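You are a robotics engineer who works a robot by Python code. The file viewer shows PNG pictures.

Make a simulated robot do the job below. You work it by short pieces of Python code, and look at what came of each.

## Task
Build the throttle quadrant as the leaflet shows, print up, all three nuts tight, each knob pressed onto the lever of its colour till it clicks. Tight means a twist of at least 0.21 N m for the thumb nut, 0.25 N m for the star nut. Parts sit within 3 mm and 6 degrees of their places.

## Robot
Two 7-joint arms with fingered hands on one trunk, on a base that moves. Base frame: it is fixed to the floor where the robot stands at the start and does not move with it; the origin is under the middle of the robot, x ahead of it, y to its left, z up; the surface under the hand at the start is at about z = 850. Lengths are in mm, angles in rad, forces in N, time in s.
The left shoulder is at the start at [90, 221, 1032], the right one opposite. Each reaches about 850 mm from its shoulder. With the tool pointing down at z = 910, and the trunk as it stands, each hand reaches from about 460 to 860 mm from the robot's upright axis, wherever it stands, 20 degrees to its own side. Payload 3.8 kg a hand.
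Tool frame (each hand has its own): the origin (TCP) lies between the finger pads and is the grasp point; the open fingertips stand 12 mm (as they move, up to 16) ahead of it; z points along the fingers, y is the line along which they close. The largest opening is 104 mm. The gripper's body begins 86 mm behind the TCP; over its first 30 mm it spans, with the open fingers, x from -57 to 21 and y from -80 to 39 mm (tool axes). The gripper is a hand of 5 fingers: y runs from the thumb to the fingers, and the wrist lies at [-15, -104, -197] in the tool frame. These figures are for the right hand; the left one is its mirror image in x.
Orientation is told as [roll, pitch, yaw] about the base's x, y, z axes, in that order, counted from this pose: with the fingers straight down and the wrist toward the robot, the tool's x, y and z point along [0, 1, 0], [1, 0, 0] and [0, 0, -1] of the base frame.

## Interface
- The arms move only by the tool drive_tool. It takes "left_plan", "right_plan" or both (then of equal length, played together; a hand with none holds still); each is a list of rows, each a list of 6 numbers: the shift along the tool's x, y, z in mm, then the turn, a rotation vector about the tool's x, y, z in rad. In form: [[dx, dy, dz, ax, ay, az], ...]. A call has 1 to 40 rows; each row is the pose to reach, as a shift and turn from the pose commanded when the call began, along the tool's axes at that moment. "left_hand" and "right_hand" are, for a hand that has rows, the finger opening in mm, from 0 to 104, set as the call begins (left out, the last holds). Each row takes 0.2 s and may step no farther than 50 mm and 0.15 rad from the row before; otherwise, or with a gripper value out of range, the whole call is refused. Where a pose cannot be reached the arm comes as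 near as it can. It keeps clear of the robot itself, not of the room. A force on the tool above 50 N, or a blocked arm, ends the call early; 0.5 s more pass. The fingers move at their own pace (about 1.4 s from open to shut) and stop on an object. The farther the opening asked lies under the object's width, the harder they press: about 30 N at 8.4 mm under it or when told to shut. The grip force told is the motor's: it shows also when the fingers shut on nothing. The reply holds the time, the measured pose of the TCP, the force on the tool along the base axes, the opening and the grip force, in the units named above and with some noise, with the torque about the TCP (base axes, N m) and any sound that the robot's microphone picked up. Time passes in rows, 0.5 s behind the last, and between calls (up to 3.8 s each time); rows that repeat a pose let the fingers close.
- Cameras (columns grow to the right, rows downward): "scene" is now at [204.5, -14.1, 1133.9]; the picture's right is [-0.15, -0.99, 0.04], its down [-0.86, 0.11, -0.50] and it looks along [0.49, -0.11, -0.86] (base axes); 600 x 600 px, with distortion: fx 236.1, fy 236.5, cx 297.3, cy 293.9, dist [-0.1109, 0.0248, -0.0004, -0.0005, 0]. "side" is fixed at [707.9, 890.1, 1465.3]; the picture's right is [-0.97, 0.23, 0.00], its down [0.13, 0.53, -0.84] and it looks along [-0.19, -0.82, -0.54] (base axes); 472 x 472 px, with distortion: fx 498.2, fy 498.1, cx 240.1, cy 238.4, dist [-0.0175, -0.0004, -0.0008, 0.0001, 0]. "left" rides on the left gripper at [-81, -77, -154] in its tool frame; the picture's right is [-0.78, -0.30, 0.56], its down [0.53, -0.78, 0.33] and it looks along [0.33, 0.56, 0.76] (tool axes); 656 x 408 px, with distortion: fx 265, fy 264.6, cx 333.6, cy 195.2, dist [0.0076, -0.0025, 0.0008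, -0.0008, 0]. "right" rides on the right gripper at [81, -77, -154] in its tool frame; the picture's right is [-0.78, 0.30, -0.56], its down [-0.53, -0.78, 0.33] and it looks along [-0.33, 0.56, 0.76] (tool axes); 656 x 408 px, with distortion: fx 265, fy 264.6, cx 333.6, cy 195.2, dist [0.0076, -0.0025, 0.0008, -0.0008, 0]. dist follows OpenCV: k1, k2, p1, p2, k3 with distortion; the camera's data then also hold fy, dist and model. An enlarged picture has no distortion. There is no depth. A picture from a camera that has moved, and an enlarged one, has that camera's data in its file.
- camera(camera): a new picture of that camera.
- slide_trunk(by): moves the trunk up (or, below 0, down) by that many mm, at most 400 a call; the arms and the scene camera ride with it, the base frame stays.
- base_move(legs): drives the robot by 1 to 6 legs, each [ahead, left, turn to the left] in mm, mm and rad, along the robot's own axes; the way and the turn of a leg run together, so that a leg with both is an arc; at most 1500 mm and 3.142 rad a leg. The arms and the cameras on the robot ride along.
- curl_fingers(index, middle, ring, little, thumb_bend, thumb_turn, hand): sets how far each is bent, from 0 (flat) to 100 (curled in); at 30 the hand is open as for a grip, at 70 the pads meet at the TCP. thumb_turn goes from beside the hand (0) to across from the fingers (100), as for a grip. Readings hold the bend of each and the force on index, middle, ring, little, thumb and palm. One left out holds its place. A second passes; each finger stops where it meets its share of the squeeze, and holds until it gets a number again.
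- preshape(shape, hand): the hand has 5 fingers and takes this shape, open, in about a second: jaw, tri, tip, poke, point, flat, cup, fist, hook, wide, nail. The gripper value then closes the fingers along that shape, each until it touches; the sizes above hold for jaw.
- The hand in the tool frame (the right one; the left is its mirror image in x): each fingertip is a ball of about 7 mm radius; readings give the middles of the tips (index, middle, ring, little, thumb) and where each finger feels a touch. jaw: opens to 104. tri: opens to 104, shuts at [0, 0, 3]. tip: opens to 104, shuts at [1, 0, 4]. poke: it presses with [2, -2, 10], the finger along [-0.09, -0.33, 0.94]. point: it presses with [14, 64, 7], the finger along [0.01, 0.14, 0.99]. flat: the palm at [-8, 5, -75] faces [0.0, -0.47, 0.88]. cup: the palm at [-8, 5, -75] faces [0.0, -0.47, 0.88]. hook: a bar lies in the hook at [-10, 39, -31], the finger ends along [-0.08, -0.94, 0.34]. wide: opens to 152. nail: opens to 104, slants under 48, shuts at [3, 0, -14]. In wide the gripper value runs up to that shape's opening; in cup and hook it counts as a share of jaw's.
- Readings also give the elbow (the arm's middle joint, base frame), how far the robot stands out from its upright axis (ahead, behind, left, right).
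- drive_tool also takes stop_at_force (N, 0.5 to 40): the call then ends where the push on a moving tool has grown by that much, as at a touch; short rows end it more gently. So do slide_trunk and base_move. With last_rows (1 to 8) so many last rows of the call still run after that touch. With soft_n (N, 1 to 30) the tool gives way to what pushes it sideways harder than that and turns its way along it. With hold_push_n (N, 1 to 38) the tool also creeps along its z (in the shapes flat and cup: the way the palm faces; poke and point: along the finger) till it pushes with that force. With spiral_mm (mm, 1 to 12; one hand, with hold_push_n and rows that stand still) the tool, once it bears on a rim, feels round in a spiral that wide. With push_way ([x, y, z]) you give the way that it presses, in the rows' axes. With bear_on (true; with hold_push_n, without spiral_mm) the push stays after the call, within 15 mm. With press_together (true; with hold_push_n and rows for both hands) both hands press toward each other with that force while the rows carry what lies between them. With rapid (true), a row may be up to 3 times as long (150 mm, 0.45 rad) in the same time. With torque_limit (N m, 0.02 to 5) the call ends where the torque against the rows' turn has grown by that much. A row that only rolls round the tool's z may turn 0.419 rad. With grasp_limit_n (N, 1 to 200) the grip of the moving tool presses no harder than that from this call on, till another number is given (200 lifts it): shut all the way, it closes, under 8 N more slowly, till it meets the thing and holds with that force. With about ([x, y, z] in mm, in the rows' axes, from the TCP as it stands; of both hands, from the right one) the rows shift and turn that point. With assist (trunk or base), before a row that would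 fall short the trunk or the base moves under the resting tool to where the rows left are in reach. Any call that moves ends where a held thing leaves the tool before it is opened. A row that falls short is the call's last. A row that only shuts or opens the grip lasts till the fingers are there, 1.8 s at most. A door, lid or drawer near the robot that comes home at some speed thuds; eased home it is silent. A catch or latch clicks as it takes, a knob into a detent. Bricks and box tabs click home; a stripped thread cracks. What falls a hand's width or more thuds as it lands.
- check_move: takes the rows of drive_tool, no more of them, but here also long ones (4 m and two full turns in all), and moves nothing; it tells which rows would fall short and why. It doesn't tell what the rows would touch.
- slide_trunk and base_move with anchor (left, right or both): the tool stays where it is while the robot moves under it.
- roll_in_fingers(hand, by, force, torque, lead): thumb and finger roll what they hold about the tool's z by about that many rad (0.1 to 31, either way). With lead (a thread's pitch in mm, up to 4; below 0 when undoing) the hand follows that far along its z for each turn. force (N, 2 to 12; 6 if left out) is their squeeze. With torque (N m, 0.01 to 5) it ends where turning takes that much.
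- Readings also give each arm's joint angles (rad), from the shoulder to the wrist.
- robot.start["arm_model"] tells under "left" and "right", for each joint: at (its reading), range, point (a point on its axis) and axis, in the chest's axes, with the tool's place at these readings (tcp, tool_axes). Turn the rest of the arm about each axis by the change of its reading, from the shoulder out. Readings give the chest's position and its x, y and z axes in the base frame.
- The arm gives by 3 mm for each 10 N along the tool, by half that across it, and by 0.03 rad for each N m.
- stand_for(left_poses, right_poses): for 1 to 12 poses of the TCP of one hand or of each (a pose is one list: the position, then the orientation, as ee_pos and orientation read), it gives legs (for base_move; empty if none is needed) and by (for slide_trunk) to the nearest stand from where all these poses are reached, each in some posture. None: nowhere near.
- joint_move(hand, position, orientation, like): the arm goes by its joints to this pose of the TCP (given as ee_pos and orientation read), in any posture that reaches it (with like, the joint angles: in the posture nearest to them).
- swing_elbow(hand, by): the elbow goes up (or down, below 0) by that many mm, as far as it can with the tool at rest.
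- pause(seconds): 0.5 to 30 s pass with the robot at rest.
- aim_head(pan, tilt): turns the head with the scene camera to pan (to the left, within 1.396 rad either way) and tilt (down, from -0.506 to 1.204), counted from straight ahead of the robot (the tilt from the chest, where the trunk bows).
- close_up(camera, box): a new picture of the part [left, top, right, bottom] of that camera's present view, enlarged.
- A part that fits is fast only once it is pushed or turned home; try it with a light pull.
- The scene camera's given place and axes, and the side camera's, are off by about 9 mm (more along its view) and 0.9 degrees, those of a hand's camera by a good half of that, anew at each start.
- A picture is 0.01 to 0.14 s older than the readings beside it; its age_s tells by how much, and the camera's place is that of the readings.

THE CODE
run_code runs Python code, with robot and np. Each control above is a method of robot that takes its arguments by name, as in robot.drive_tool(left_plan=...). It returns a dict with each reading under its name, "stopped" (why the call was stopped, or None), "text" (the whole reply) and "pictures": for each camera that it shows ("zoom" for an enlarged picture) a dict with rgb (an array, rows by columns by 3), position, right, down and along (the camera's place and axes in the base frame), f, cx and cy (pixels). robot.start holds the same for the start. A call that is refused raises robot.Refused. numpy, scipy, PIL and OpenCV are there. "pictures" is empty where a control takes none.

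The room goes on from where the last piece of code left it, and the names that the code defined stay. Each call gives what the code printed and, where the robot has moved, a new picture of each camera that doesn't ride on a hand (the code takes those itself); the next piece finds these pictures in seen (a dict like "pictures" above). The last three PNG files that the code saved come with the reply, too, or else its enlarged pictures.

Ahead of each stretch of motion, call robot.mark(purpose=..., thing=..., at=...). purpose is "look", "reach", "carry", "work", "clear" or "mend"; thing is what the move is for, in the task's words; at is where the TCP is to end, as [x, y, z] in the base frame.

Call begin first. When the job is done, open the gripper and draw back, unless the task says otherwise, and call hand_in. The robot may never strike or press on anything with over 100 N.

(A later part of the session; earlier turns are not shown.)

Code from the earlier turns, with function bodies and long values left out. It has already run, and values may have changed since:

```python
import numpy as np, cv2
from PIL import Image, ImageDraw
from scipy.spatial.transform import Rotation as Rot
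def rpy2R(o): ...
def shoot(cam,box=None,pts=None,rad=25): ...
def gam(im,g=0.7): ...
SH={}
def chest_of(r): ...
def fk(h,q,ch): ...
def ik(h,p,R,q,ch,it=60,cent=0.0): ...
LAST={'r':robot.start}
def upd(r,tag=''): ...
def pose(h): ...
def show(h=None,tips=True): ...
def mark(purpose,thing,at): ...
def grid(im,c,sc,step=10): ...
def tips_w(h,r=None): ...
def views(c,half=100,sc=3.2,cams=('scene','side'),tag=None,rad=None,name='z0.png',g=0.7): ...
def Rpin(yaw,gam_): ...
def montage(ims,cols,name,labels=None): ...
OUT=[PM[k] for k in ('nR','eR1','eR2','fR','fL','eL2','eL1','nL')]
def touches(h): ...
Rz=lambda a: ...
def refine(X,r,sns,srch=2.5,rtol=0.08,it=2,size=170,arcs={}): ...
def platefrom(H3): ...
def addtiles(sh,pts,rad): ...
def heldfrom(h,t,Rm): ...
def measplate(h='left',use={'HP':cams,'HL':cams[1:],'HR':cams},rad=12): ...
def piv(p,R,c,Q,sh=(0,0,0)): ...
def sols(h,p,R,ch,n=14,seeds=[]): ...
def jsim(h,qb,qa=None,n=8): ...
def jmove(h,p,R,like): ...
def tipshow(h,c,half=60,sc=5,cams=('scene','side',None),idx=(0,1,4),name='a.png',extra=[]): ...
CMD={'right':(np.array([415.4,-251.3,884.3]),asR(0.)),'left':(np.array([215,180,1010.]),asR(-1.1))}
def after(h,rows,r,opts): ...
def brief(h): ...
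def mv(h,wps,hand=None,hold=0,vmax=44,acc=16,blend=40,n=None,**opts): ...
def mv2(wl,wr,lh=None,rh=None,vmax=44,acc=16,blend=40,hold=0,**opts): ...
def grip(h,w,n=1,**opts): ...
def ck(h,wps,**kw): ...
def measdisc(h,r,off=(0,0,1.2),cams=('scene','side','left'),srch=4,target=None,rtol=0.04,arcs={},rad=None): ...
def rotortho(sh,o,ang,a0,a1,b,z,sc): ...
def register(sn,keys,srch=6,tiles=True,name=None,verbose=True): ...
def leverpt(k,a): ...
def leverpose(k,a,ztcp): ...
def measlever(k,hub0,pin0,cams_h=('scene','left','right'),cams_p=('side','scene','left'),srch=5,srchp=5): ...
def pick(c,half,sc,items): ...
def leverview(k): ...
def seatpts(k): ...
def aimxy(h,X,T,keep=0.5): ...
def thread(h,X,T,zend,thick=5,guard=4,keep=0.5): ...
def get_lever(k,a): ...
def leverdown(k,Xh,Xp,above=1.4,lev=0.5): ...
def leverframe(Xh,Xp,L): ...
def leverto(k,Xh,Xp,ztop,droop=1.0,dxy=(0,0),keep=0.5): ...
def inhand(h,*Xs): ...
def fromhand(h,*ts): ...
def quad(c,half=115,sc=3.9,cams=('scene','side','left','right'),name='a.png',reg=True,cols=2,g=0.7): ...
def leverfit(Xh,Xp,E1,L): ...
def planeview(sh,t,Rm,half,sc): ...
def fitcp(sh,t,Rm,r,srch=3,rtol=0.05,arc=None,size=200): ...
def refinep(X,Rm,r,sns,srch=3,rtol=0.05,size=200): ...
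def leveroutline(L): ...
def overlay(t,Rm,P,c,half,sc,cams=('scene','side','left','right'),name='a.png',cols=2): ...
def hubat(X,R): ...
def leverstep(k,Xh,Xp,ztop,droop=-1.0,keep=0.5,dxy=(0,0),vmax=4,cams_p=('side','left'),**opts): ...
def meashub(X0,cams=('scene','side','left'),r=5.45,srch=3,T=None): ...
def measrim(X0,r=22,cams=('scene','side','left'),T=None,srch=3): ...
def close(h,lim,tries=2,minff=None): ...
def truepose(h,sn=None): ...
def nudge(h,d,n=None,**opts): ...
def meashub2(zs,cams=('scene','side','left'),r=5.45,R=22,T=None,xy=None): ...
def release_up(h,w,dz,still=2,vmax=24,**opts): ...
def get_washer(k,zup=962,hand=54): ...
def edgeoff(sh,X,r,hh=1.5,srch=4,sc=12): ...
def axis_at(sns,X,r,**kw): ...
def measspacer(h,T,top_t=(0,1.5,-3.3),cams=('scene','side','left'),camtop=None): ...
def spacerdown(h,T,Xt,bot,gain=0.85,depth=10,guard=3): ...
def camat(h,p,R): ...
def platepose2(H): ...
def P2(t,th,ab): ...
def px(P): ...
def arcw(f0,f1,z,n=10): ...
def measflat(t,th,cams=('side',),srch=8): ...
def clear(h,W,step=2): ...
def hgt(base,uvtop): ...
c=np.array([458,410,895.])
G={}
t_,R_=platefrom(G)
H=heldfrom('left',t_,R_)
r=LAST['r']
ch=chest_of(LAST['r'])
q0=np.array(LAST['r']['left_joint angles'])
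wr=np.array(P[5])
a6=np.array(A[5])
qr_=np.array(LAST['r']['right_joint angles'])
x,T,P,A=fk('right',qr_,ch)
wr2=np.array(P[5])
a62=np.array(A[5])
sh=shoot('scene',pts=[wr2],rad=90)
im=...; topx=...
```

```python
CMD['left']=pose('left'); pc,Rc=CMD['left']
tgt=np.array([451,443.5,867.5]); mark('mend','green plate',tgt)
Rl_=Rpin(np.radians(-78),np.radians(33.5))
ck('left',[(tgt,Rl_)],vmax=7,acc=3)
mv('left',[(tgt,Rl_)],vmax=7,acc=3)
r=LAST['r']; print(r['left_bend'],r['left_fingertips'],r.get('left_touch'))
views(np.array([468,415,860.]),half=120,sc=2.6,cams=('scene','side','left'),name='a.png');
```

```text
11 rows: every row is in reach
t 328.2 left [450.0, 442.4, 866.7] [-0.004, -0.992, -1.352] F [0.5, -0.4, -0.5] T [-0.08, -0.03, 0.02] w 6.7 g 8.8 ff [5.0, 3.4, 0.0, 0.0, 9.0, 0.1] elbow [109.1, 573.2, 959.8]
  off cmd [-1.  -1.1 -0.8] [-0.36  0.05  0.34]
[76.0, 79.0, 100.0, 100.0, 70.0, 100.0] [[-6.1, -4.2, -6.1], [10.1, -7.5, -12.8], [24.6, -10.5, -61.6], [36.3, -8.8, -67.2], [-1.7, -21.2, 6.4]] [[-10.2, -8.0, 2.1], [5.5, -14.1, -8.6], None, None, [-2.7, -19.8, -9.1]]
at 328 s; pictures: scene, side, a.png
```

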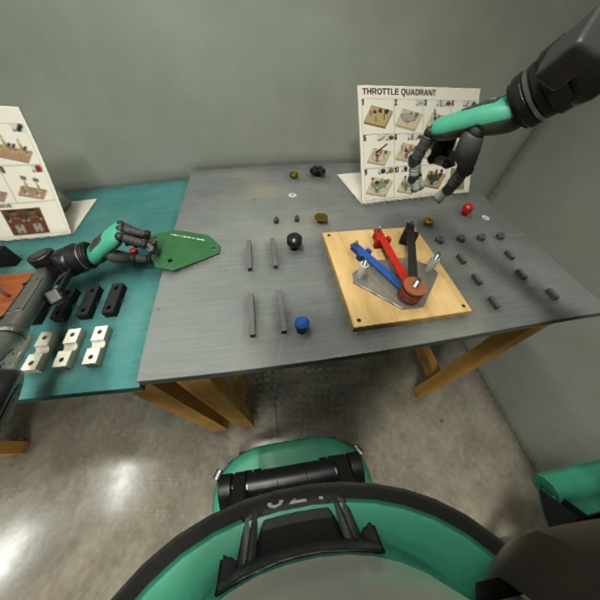

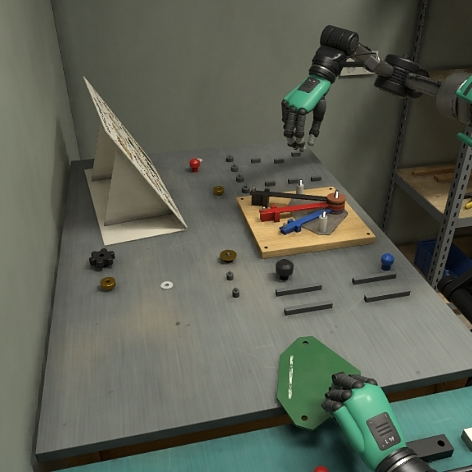

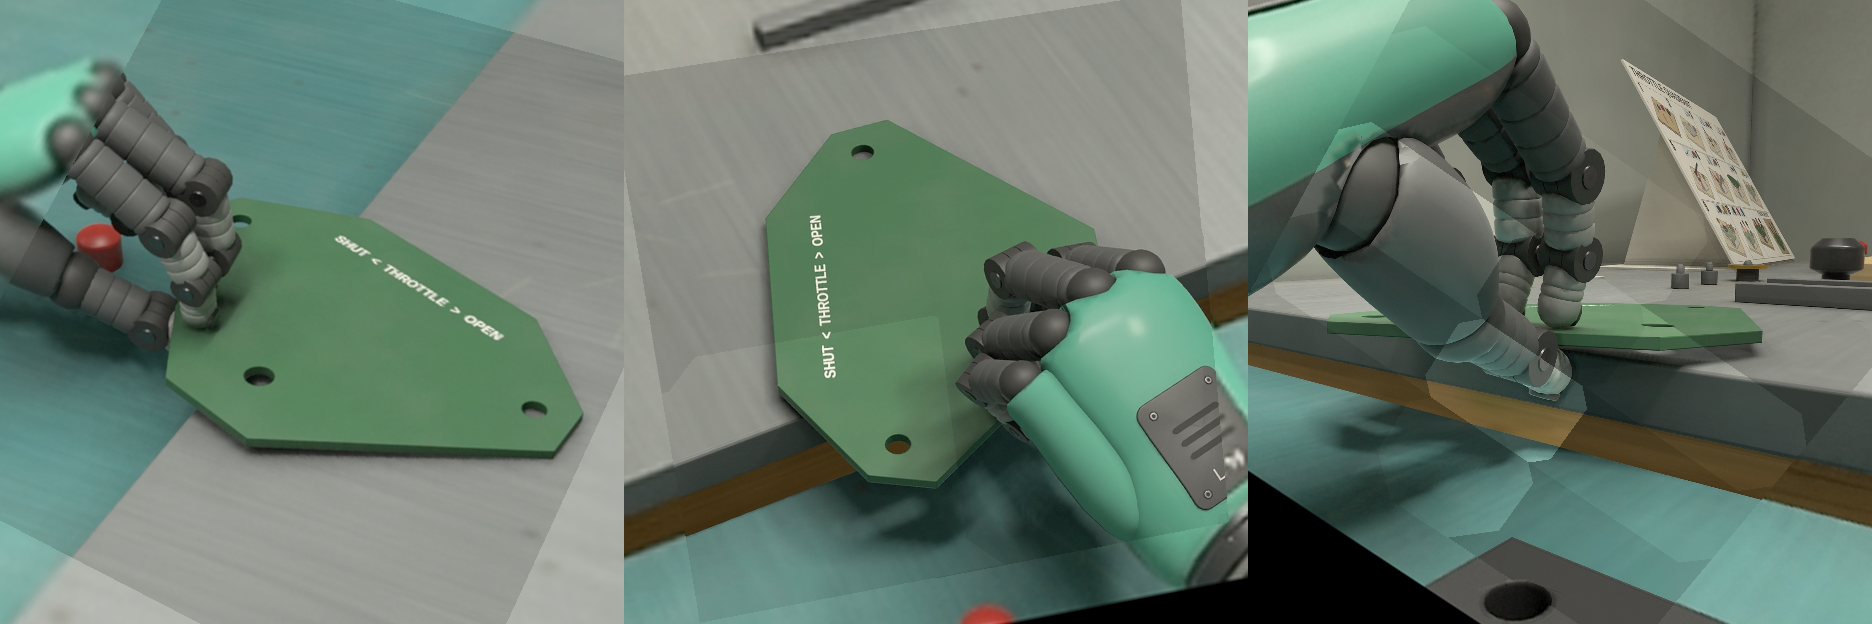

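```python
c=np.array([468,415,860.])
G={}
for k,its in [('HL',[('tmpside',(898,444)),('tmpscene',(239,219))]),('HR',[('tmpscene',(534,409)),('tmpside',(862,152))]),('HP',[('tmpscene',(259,376)),('tmpleft',(1657,325))])]:
    X,e=pick(c,120,2.6,its); G[k]=X; print(k,X,e)
t_,R_=platefrom(G); print('COM',t_+R_@[46.3,0,0],'thumb pt',t_+R_@[17,32,0])
# side camera alone, on a flat plate
for k,uv in(('HL',(898-624,444)),('HR',(862-624,152))):
    im,topx,toxn=SH['tmpside'].facing(c,120,2.6); xn=toxn(uv); o,Rr=SH['tmpside'].pose(); d=Rr@np.r_[xn,1]; print(k,o+d*(857-o[2])/d[2])
```

```text
HL [509.63 468.19 862.64] [0.01 0.01]
HR [454.61 319.73 855.92] [0.08 0.08]
HP [425.48 415.97 858.61] [0.12 0.12]
plate [424.62 415.74 858.58] [  2.43  -0.66 -20.51] res [0.88 0.57 0.66]
COM [467.99 399.52 859.12] thumb pt [451.73 439.74 860.14]
HL [507.82 464.26 857.  ]
HR [455.08 320.64 857.  ]
at 328 s; pictures: none, as the robot has not moved
```

```python
nudge('left',[0.5,5.5,-1.0],vmax=2.5)
r=upd(robot.curl_fingers(hand='left',thumb_bend=50),'curl'); show('left'); print(r['left_bend']); print(tips_w('left'))
views(np.array([468,415,860.]),half=120,sc=2.6,cams=('scene','side','left'),name='a.png');
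```

```text
t 329.5 left [451.3, 448.6, 865.3] [-0.005, -0.99, -1.352] F [-0.9, -0.3, -0.6] T [-0.1, 0.05, 0.03] w 7.0 g 4.5 ff [4.2, 0.0, 0.0, 0.0, 5.0, 0.0] elbow [112.1, 572.5, 963.9]
  off cmd [-0.2 -0.4 -1.2] [-0.25  0.11  0.3 ]
t 330.7 stopped: None base [-147.7, 200.2, -0.0] chest [-124.8, 198.5, 1124.2]
  left [451.2, 448.9, 865.6] [-0.002, -0.987, -1.356] F [-0.3, 0.1, -0.1] T [0.01, -0.01, 0.02] w 18.6 g 0.1 fingers
   ff [0.1, 0.0, 0.1, 0.1, 0.0, 0.0] tips [[-6.2, -5.5, -8.0], [11.5, -8.2, -13.6], [24.6, -10.5, -61.6], [36.3, -8.8, -67.2], [0.8, -36.3, 2.6]] 
   q [0.979, 0.586, -0.419, 0.639, 2.339, -1.616, -1.733] elbow [113.3, 572.3, 963.5]
  > left_mean force: [-0.19, -0.13, -0.28]
  > right_mean force: [-0.15, 0.2, -0.28]
[77.0, 79.0, 100.0, 100.0, 57.0, 100.0]
[[443.09 457.08 865.43]
 [459.08 466.84 866.24]
 [463.17 510.   890.77]
 [473.82 516.13 895.26]
 [448.17 466.5  833.88]]
at 331 s; pictures: scene, side, a.png
```

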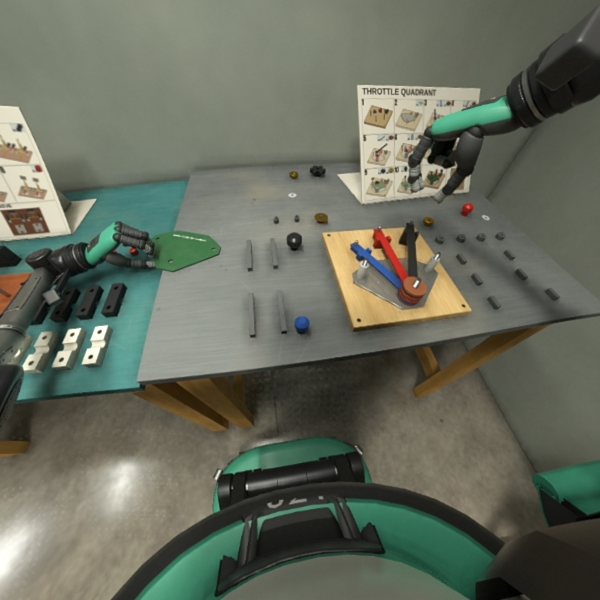

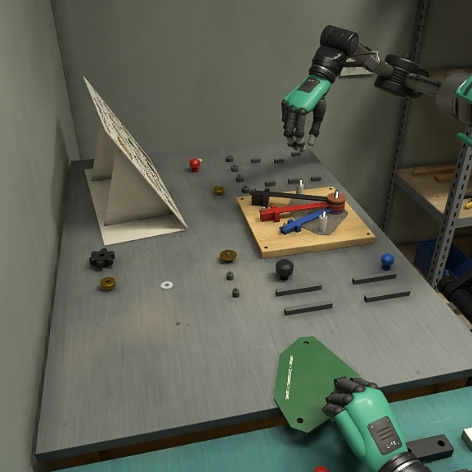

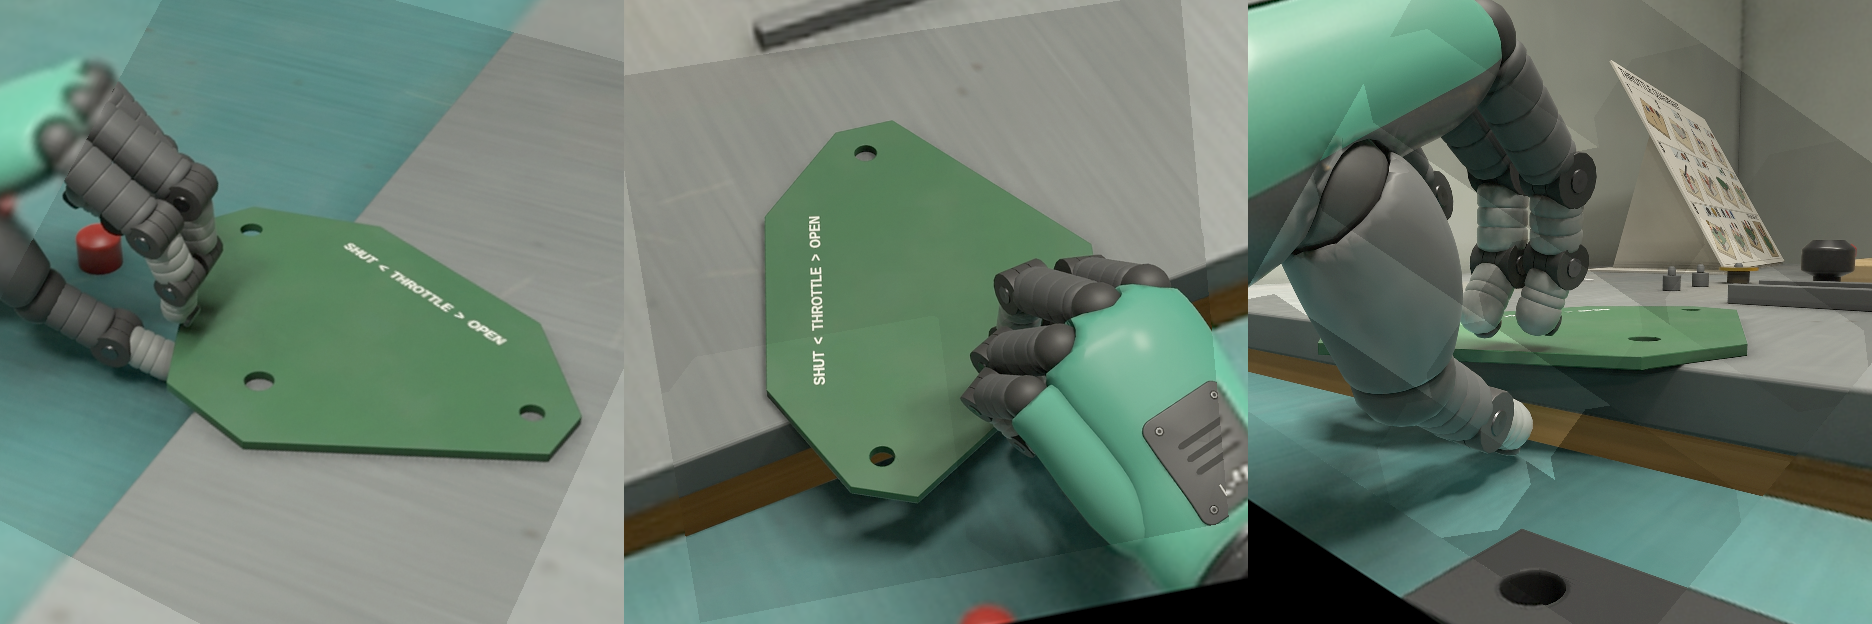

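```python
sh=SH['tside']=shoot('side',pts=[np.array([513,465,855.]),np.array([453,320,855.]),np.array([560,434,851.]),np.array([350,434,851.])],rad=25)
A_,e,i1,_=refine(np.array([514,465,855.2]),4.5,['tside'],srch=6); B_,e,i2,_=refine(np.array([453,320,855.2]),4.5,['tside'],srch=6)
print(A_,B_,np.linalg.norm(A_-B_))
d=(A_-B_)[:2]; thG2=np.arctan2(d[1],d[0])-np.pi/2; tG2=(A_+B_)[:2]/2-Rz(thG2)[:2,:2]@[61.85,0]; print(tG2,np.degrees(thG2),'COM',P2(tG2,thG2,(46.3,0)))
for ab in [(17,32),(18,33),(19,34),(20,36),(21,37)]: print(ab,P2(tG2,thG2,ab).round(1),'depth',round((ab[0]+25.6)*0.706-(ab[1]-22)*0.708,1))
e1_=grid(gam(sh.ortho(np.array([565,434,851.2]),20,10)),np.array([565,434,851.2]),10,5); e2_=grid(gam(sh.ortho(np.array([350,434,851.2]),20,10)),np.array([350,434,851.2]),10,5)
montage(i1+i2+[e1_,e2_],4,'a.png')
```

```text
[514.94 465.27 855.2 ] [453.41 319.98 855.2 ] 157.78310034180535
[427.22 416.74] -22.952037661815083 COM [469.85 398.69]
(17, 32) [455.4 439.6] depth 23.0
(18, 33) [456.7 440.1] depth 23.0
(19, 34) [458.  440.6] depth 23.0
(20, 36) [459.7 442.1] depth 22.3
(21, 37) [461.  442.6] depth 22.3
at 331 s; pictures: a.png
```

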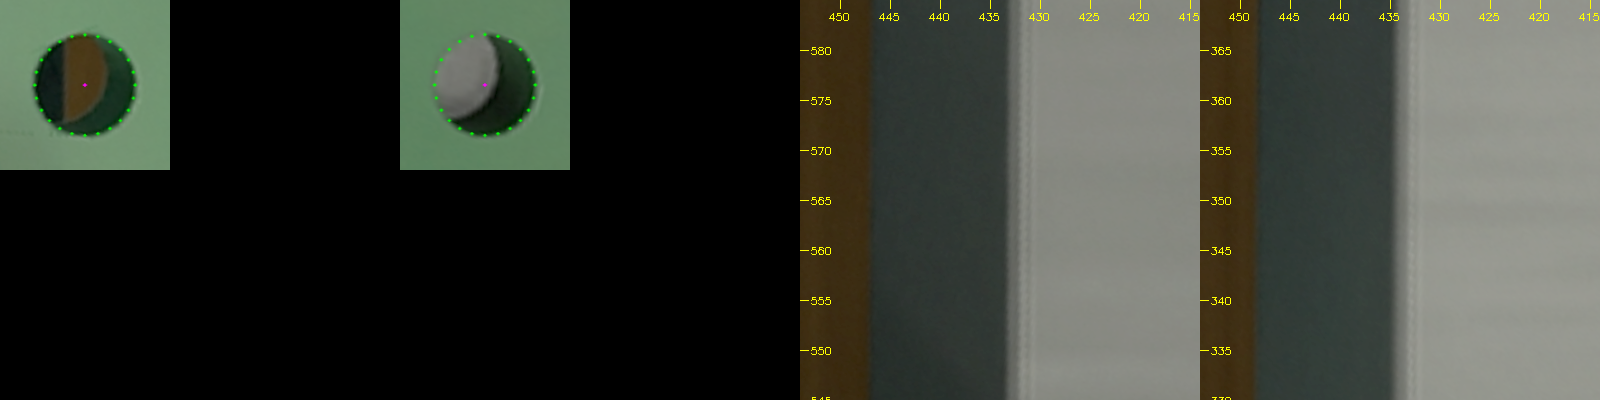

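```python
x,T,P,A=fk('left',np.array(LAST['r']['left_joint angles']),chest_of(LAST['r']))
WR=T.T@(np.array(P[5])-x); AX=T.T@(np.array(P[6])-np.array(P[5])); AX/=np.linalg.norm(AX); print(WR,AX)
def boxd(X,lo,hi): return np.linalg.norm(np.maximum(np.maximum(lo-X,X-hi),0),axis=-1)
TAB=(np.array([157,-700,821.]),np.array([900,434,851.2]))
def wristclear(p,R):
    S=np.array([p+R@(WR+s*AX) for s in np.arange(0,100,5)]); rad=np.where(np.arange(0,100,5)<10,36,32)
    cam=p+R@[-81,-77,-154]; d=boxd(S,*TAB)-rad
    return d.min().round(1),(boxd(cam,*TAB)-28).round(1),S[0].round()
for al in(-24,-30,-35):
  for gh,ro in((7,17),(0,11),(7,5),(3,0),(0,5)):
    out=[]
    for tilt in(0,4):
        Rh=Rpin(np.radians(al),np.radians(gh))@Rot.from_rotvec([0,0,np.radians(ro)]).as_matrix()
        th=np.array([244.4+16,-65.8+34,922-9.]); p=th-Rh@[-2.6,-17.4,4.4]
        Q=Rot.from_rotvec(np.radians(tilt)*np.array([-np.sin(np.radians(al)),np.cos(np.radians(al)),0])).as_matrix(); p,Rh2=piv(p,Rh,th,Q); out.append(wristclear(p,Rh2))
    print(al,gh,ro,'n',Rh[2].round(2),out)
print('grey at release',wristclear(np.array([255.1,-36.2,912.5]),rpy2R([1.178,-1.244,-1.613])))
```

```text
[  14.98 -104.43 -197.25] [0.  0.6 0.8]
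-24 7 17 n [ 0.29  0.95 -0.12] [(np.float64(14.5), np.float64(44.6), array([ 86.,  92., 860.])), (np.float64(24.5), np.float64(49.2), array([ 83.,  93., 875.]))]
-24 0 11 n [ 0.19  0.98 -0.  ] [(np.float64(-3.5), np.float64(40.0), array([ 90.,  81., 831.])), (np.float64(6.0), np.float64(44.3), array([ 85.,  83., 845.]))]
-24 7 5 n [ 0.09  0.99 -0.12] [(np.float64(12.3), np.float64(50.8), array([ 78.,  77., 853.])), (np.float64(21.9), np.float64(56.3), array([ 75.,  78., 868.]))]
-24 3 0 n [ 0.    1.   -0.05] [(np.float64(2.4), np.float64(48.6), array([ 79.,  68., 837.])), (np.float64(11.8), np.float64(53.8), array([ 75.,  70., 851.]))]
-24 0 5 n [ 0.09  1.   -0.  ] [(np.float64(-4.2), np.float64(43.0), array([ 86.,  73., 828.])), (np.float64(5.2), np.float64(47.1), array([ 81.,  75., 842.]))]
-30 7 17 n [ 0.29  0.95 -0.12] [(np.float64(8.5), np.float64(42.0), array([100., 110., 860.])), (np.float64(19.1), np.float64(46.5), array([ 97., 111., 875.]))]
-30 0 11 n [ 0.19  0.98 -0.  ] [(np.float64(-9.8), np.float64(38.6), array([103.,  98., 831.])), (np.float64(0.0), np.float64(42.7), array([ 98., 101., 845.]))]
-30 7 5 n [ 0.09  0.99 -0.12] [(np.float64(7.1), np.float64(49.7), array([ 91.,  95., 853.])), (np.float64(17.3), np.float64(55.2), array([ 87.,  97., 868.]))]
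-30 3 0 n [ 0.    1.   -0.05] [(np.float64(-2.8), np.float64(48.2), array([ 91.,  86., 837.])), (np.float64(7.0), np.float64(53.3), array([ 87.,  89., 851.]))]
-30 0 5 n [ 0.09  1.   -0.  ] [(np.float64(-10.1), np.float64(42.2), array([ 98.,  91., 828.])), (np.float64(-0.3), np.float64(46.2), array([ 94.,  93., 842.]))]
-35 7 17 n [ 0.29  0.95 -0.12] [(np.float64(2.2), np.float64(38.4), array([113., 123., 860.])), (np.float64(13.3), np.float64(42.8), array([110., 125., 875.]))]
-35 0 11 n [ 0.19  0.98 -0.  ] [(np.float64(-16.2), np.float64(36.0), array([115., 112., 831.])), (np.float64(-6.1), np.float64(39.9), array([110., 115., 845.]))]
-35 7 5 n [ 0.09  0.99 -0.12] [(np.float64(1.8), np.float64(47.4), array([102., 110., 853.])), (np.float64(12.5), np.float64(52.8), array([ 99., 112., 868.]))]
-35 3 0 n [ 0.    1.   -0.05] [(np.float64(-8.1), np.float64(46.5), array([102., 101., 837.])), (np.float64(2.1), np.float64(51.4), array([ 98., 103., 851.]))]
-35 0 5 n [ 0.09  1.   -0.  ] [(np.float64(-16.0), np.float64(40.2), array([110., 104., 828.])), (np.float64(-6.0), np.float64(44.0), array([105., 108., 842.]))]
grey at release (np.float64(0.9), np.float64(46.6), array([ 84.,  89., 842.]))
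at 331 s; pictures: none, as the robot has not moved
```

```python
CMD['left']=pose('left'); pc,Rc=CMD['left']
yawk=thG2-np.radians(28); gk=np.radians(34); Rk=Rpin(yawk,gk); fw=np.array([np.cos(yawk),np.sin(yawk),0]); lf=np.array([-fw[1],fw[0],0])
tk=P2(tG2,thG2,(16.5,34.5)); pk_=np.r_[tk,867.0]+8.3*fw+1.5*lf; print(tk,pk_,np.degrees(yawk))
W=[(pc+[0,-2,2.5],Rpin(np.radians(-68),gk)),(pk_,Rk)]
clear('left',W,1)
mv('left',W,vmax=20,acc=8,blend=10)
r=upd(robot.curl_fingers(hand='left',index=79,middle=78),'curl'); show('left'); print(r['left_bend']); print(tips_w('left'))
tipshow('left',np.array([455,445,850.]),half=60,sc=5.2)
```

```text
[455.87 442.08] [462.26 436.58 867.  ] -50.95203766181508
0 tcp [451. 449. 866.] wrist [415. 668. 888.] cam [333. 596. 887.] err 0.0 mg 0.42 elbow [107. 572. 958.]
1 tcp [451. 448. 867.] wrist [402. 665. 889.] cam [325. 588. 888.] err 0.0 mg 0.51 elbow [ 89. 579. 943.]
2 tcp [452. 446. 868.] wrist [382. 657. 891.] cam [313. 574. 890.] err 0.0 mg 0.59 elbow [ 63. 585. 926.]
3 tcp [456. 443. 868.] wrist [361. 643. 892.] cam [302. 552. 890.] err 0.0 mg 0.62 elbow [ 37. 586. 909.]
4 tcp [459. 439. 867.] wrist [346. 630. 891.] cam [296. 534. 890.] err 0.0 mg 0.67 elbow [ 20. 583. 898.]
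5 tcp [462. 437. 867.] wrist [337. 621. 891.] cam [293. 522. 889.] err 0.0 mg 0.71 elbow [ 10. 579. 890.]
6 tcp [462. 437. 867.] wrist [334. 618. 891.] cam [292. 518. 889.] err 0.0 mg 0.74 elbow [  8. 575. 887.]
6 tcp [462. 437. 867.] wrist [334. 618. 891.] cam [292. 518. 889.] err 0.0 mg 0.74 elbow [  8. 575. 887.]
[ 0.44  0.56 -0.02  1.38  2.13 -0.97 -1.5 ]
t 333.2 left [460.8, 438.0, 867.7] [0.002, -0.977, -0.891] F [-0.2, -0.5, 0.1] T [0.01, 0.01, -0.01] w 18.3 g 0.0 ff [0.0, 0.0, 0.0, 0.0, 0.0, 0.0] elbow [1.9, 614.2, 917.5]
  off cmd [-1.5  1.4  0.7] [ 0.06 -0.04 -0.  ]
t 334.5 stopped: None base [-147.7, 200.2, -0.0] chest [-124.8, 198.5, 1124.1]
  left [460.9, 437.8, 867.7] [0.004, -0.977, -0.891] F [-0.7, -0.2, 0.1] T [0.0, 0.03, 0.02] w 15.7 g 0.0 fingers
   ff [0.0, 0.1, 0.0, 0.1, 0.0, 0.0] tips [[-3.9, -10.8, -12.2], [10.5, -7.7, -11.4], [24.6, -10.5, -61.6], [36.3, -8.8, -67.2], [0.9, -36.5, 3.9]] 
   q [0.464, 0.737, -0.227, 1.384, 2.405, -0.852, -1.621] elbow [5.8, 614.4, 914.5]
  > left_mean force: [0.1, -0.08, -0.11]
  > right_mean force: [-0.23, -0.21, -0.02]
[79.0, 78.0, 100.0, 100.0, 53.0, 100.0]
[[447.68 447.87 865.57]
 [460.36 455.1  867.72]
 [444.   497.45 893.52]
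 [450.74 507.69 898.09]
 [450.8  451.75 835.27]]
at 334 s; pictures: scene, side, a.png
```

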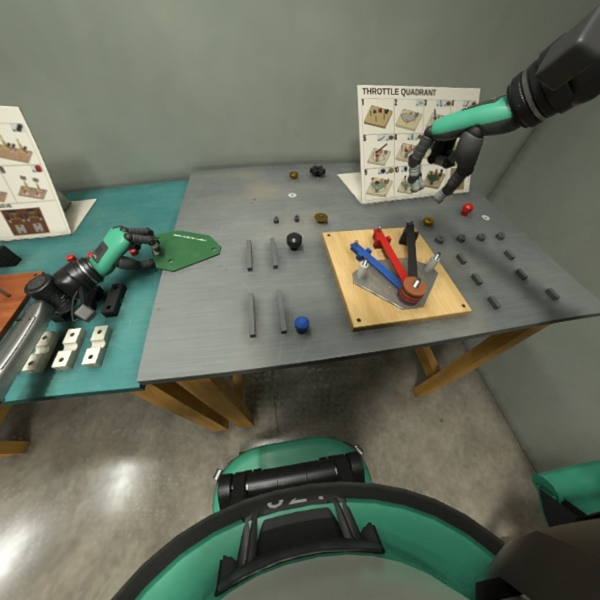

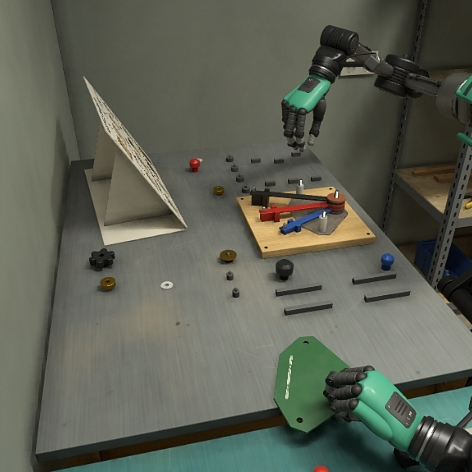

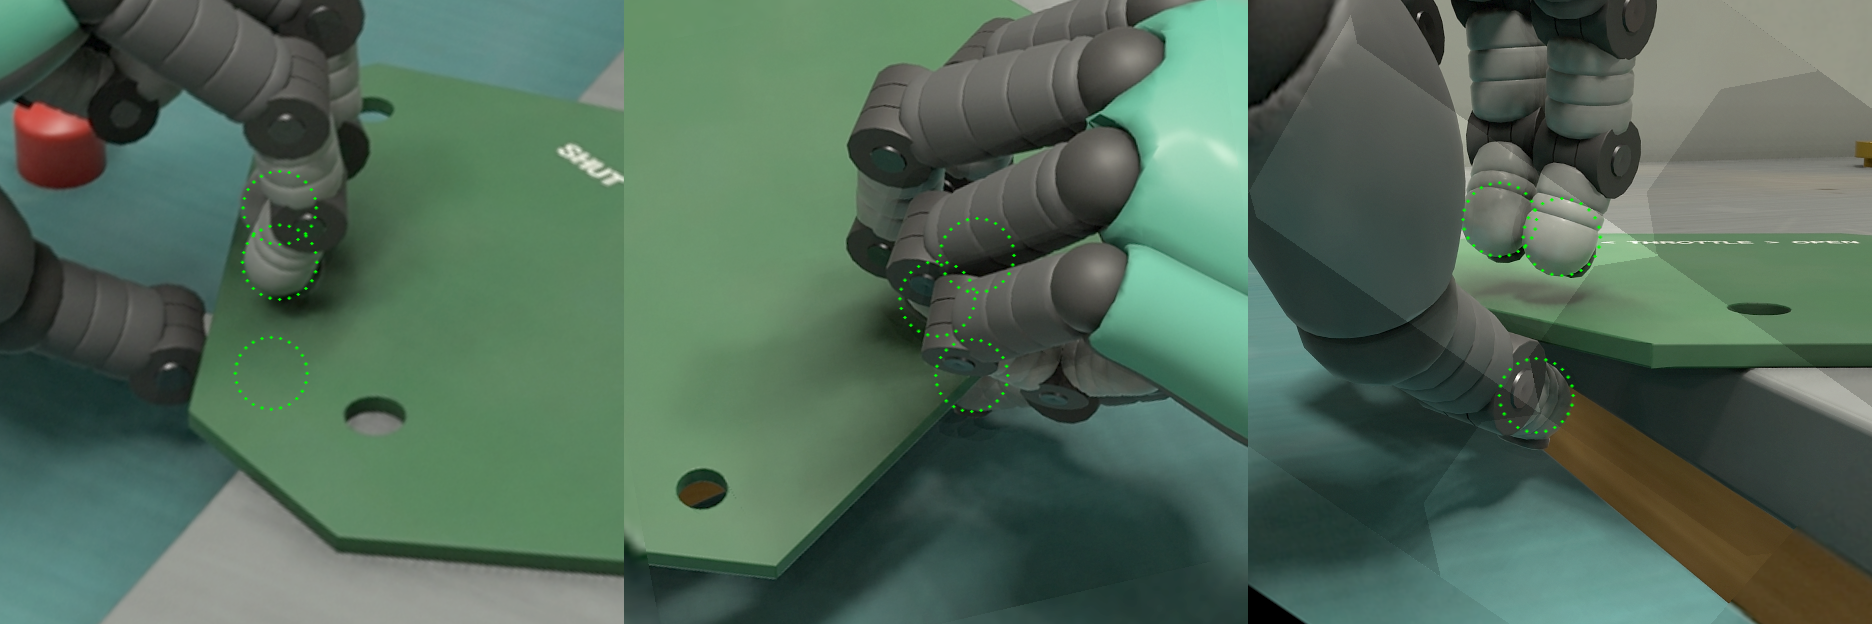

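```python
r=upd(robot.curl_fingers(hand='left',thumb_bend=90),'curl'); show('left'); print(r['left_bend']); print(tips_w('left'))
CMD['left']=pose('left')
nudge('left',[-1,8,0],vmax=3)
r=LAST['r']; print(r['left_fingertips'],r.get('left_touch'))
def meas2(A0,B0,z=855.2):
    sh=SH['tside']=shoot('side',pts=[np.r_[A0,z],np.r_[B0,z]],rad=25)
    A_,e,i1,_=refine(np.r_[A0,z],4.5,['tside'],srch=7); B_,e,i2,_=refine(np.r_[B0,z],4.5,['tside'],srch=7)
    d=(A_-B_)[:2]; th=np.arctan2(d[1],d[0])-np.pi/2; t=(A_+B_)[:2]/2-Rz(th)[:2,:2]@[61.85,0]; print(A_,B_,np.linalg.norm(d).round(1),t,np.degrees(th),'COM',P2(t,th,(46.3,0))); montage(i1+i2,2,'b.png'); return t,th
meas2((513,471),(453,326))
tipshow('left',np.array([455,450,855.]),half=60,sc=5.2)
```

```text
t 335.8 stopped: None base [-147.7, 200.2, -0.0] chest [-124.9, 198.6, 1124.1]
  left [461.5, 436.2, 868.0] [-0.001, -0.987, -0.889] F [0.1, 0.6, 1.3] T [-0.21, -0.13, 0.01] w 4.0 g 22.4 fingers
   ff [15.4, 7.9, 0.1, 0.0, 21.7, 0.1] tips [[-5.2, -5.3, -10.2], [9.9, -6.9, -12.4], [24.6, -10.5, -61.6], [36.3, -8.8, -67.2], [-0.6, -20.4, 1.9]] 
   q [0.461, 0.73, -0.22, 1.382, 2.412, -0.857, -1.627] elbow [2.9, 609.2, 911.9]
  > left_mean force: [-0.18, 0.33, 0.35]
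  > left_touch: [[-9.4, -10.8, -4.2], [9.2, -13.4, -5.9], -, -, [-1.2, -20.0, -11.6]]
  > right_mean force: [0.1, -0.15, -0.13]
[78.0, 78.0, 100.0, 100.0, 58.0, 100.0]
[[450.26 441.81 869.2 ]
 [460.28 453.43 869.07]
 [444.62 496.13 893.18]
 [451.36 506.4  897.68]
 [454.95 443.32 849.93]]
t 337.0 left [461.8, 444.6, 868.5] [-0.003, -0.987, -0.889] F [0.6, -1.6, 1.1] T [-0.2, -0.09, -0.01] w 3.9 g 21.6 ff [14.8, 7.6, 0.0, 0.0, 20.8, 0.1] elbow [6.6, 610.8, 914.5]
  off cmd [1.3 0.4 0.5] [-0.04  0.05 -0.1 ]
[[-5.2, -5.3, -10.2], [10.9, -6.6, -11.2], [24.6, -10.5, -61.6], [36.3, -8.8, -67.2], [-0.6, -20.4, 1.9]] [[-9.4, -10.6, -3.8], [8.2, -11.5, -5.5], None, None, [-0.7, -20.0, -11.4]]
[517.96 462.45 855.2 ] [452.94 317.54 855.2 ] 158.8 [429.02 415.32] -24.16606726648484 COM [471.26 396.36]
at 337 s; pictures: scene, side, b.png, a.png
```

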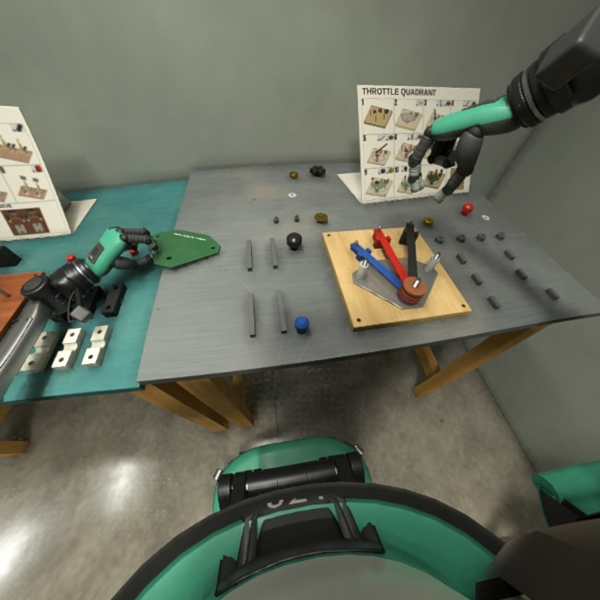

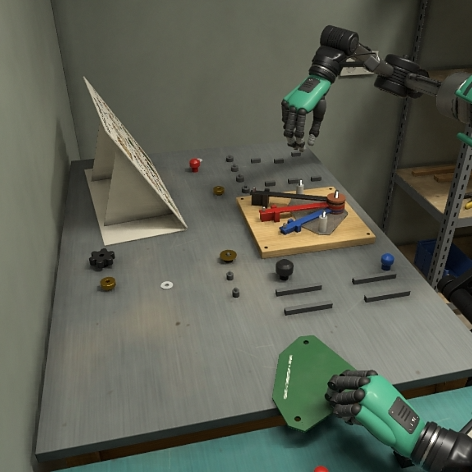

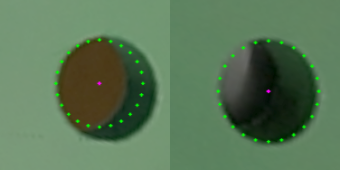

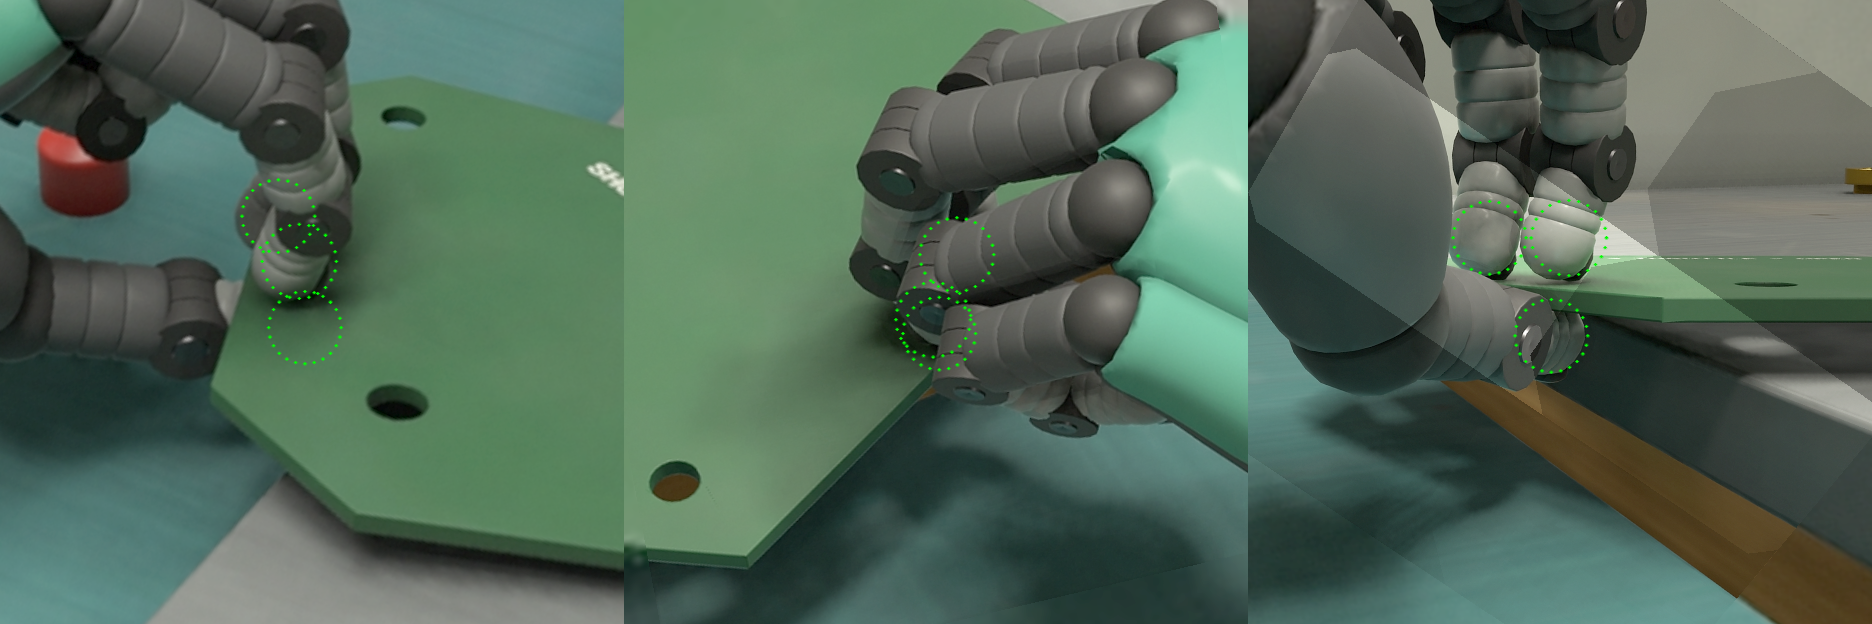

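```python
nudge('left',[-1,9,-3.0],vmax=3.5)
r=upd(robot.curl_fingers(hand='left',thumb_bend=50),'curl'); show('left'); print(r['left_bend']); print(tips_w('left'))
tG3,thG3=meas2((515,473),(452,329))
tipshow('left',np.array([455,455,855.]),half=60,sc=5.2)
```

```text
t 337.9 left [459.5, 452.6, 867.1] [-0.001, -0.989, -0.889] F [0.9, -1.6, 1.2] T [-0.23, -0.09, 0.0] w 4.0 g 22.7 ff [15.5, 8.1, 0.0, 0.1, 21.6, 0.0] elbow [2.6, 609.8, 914.8]
  off cmd [ 0.  -0.6  2.1] [-0.09 -0.07 -0.  ]
t 339.1 stopped: None base [-147.7, 200.2, -0.0] chest [-124.8, 198.5, 1124.1]
  left [459.9, 454.1, 866.8] [0.0, -0.981, -0.89] F [0.5, 0.5, 0.5] T [0.01, 0.01, -0.02] w 16.3 g 0.1 fingers
   ff [0.1, 0.0, 0.0, 0.0, 0.1, 0.1] tips [[-5.2, -5.3, -10.2], [10.8, -6.9, -11.5], [24.6, -10.5, -61.6], [36.3, -8.8, -67.2], [1.6, -33.8, 3.8]] 
   q [0.463, 0.74, -0.201, 1.344, 2.416, -0.901, -1.634] elbow [4.4, 614.9, 912.3]
  > left_mean force: [0.2, -0.12, 0.06]
  > right_mean force: [0.06, -0.06, 0.07]
[78.0, 78.0, 100.0, 100.0, 58.0, 100.0]
[[448.67 459.7  868.07]
 [459.86 471.31 867.46]
 [443.12 513.9  892.34]
 [449.88 524.15 896.86]
 [451.3  467.26 836.6 ]]
[516.85 473.07 855.2 ] [451.42 329.48 855.2 ] 157.8 [427.86 426.92] -24.497040727748853 COM [469.99 407.72]
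at 339 s; pictures: scene, side, b.png, a.png
```

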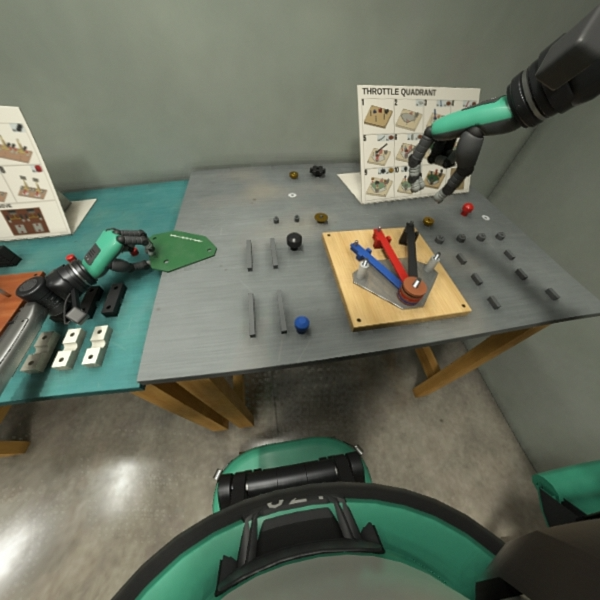

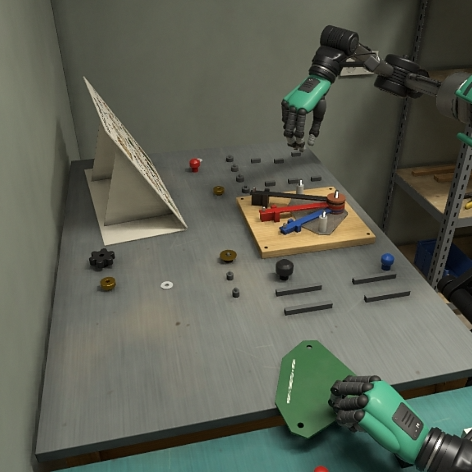

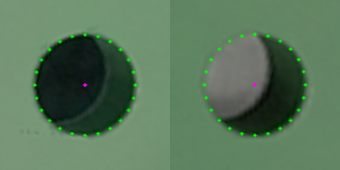

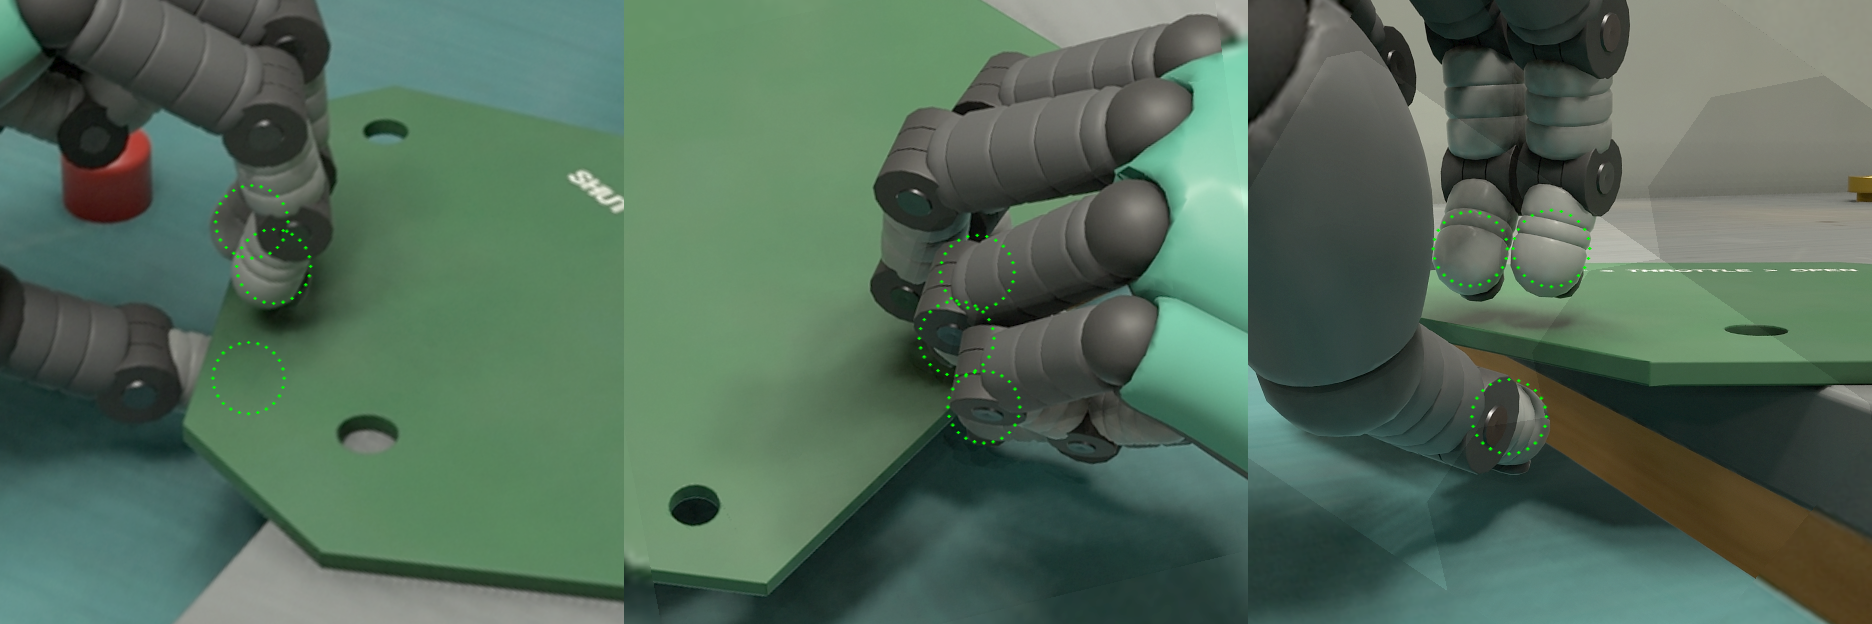

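```python
CMD['left']=pose('left'); pc,Rc=CMD['left']
yawk=np.radians(-52); Rk=Rpin(yawk,gk); fw=np.array([np.cos(yawk),np.sin(yawk),0]); lf=np.array([-fw[1],fw[0],0])
tk=P2(tG3,thG3,(20.9,31.0)); pk_=np.r_[tk,863.6]+9.5*fw+0.8*lf; print(tk,pk_)
mark('reach','green plate',pk_)
mv('left',[(0.6*pc+0.4*pk_+[0,0,-0.7],Rk),(pk_,Rk)],vmax=4,acc=3,blend=4)
def inpl(t,th,h='left'):
    for nm,X in zip(('index','middle','thumb'),tips_w(h)[[0,1,4]]):
        a=Rz(-th)[:2,:2]@(X[:2]-t); print(nm,X.round(1),a.round(1),'depth',round((a[0]+25.6)*0.706-(a[1]-22)*0.708,1))
tG3,thG3=meas2((516.8,473),(451.4,329.5)); inpl(tG3,thG3)
tipshow('left',np.array([458,450,855.]),half=60,sc=5.2)
```

```text
[459.73 446.46] [466.21 439.47 863.6 ]
t 340.4 left [465.5, 439.3, 862.0] [0.002, -0.981, -0.903] F [-0.7, -0.7, -0.5] T [0.03, -0.02, -0.02] w 17.0 g 0.4 ff [0.1, 0.0, 0.0, 0.0, 0.2, 0.1] elbow [12.4, 603.2, 912.3]
  off cmd [-0.7 -0.2 -1.6] [-0.12 -0.18  0.36]
[516.89 473.09 855.2 ] [451.42 329.46 855.2 ] 157.8 [427.87 426.93] -24.505664740060553 COM [470.   407.72]
index [454.3 445.  863.3] [16.6 27.4] depth 25.9
middle [465.7 456.5 862.7] [22.1 42.6] depth 19.1
thumb [457.1 452.6 831.8] [15.9 35.5] depth 19.8
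at 340 s; pictures: scene, side, b.png, a.png
```

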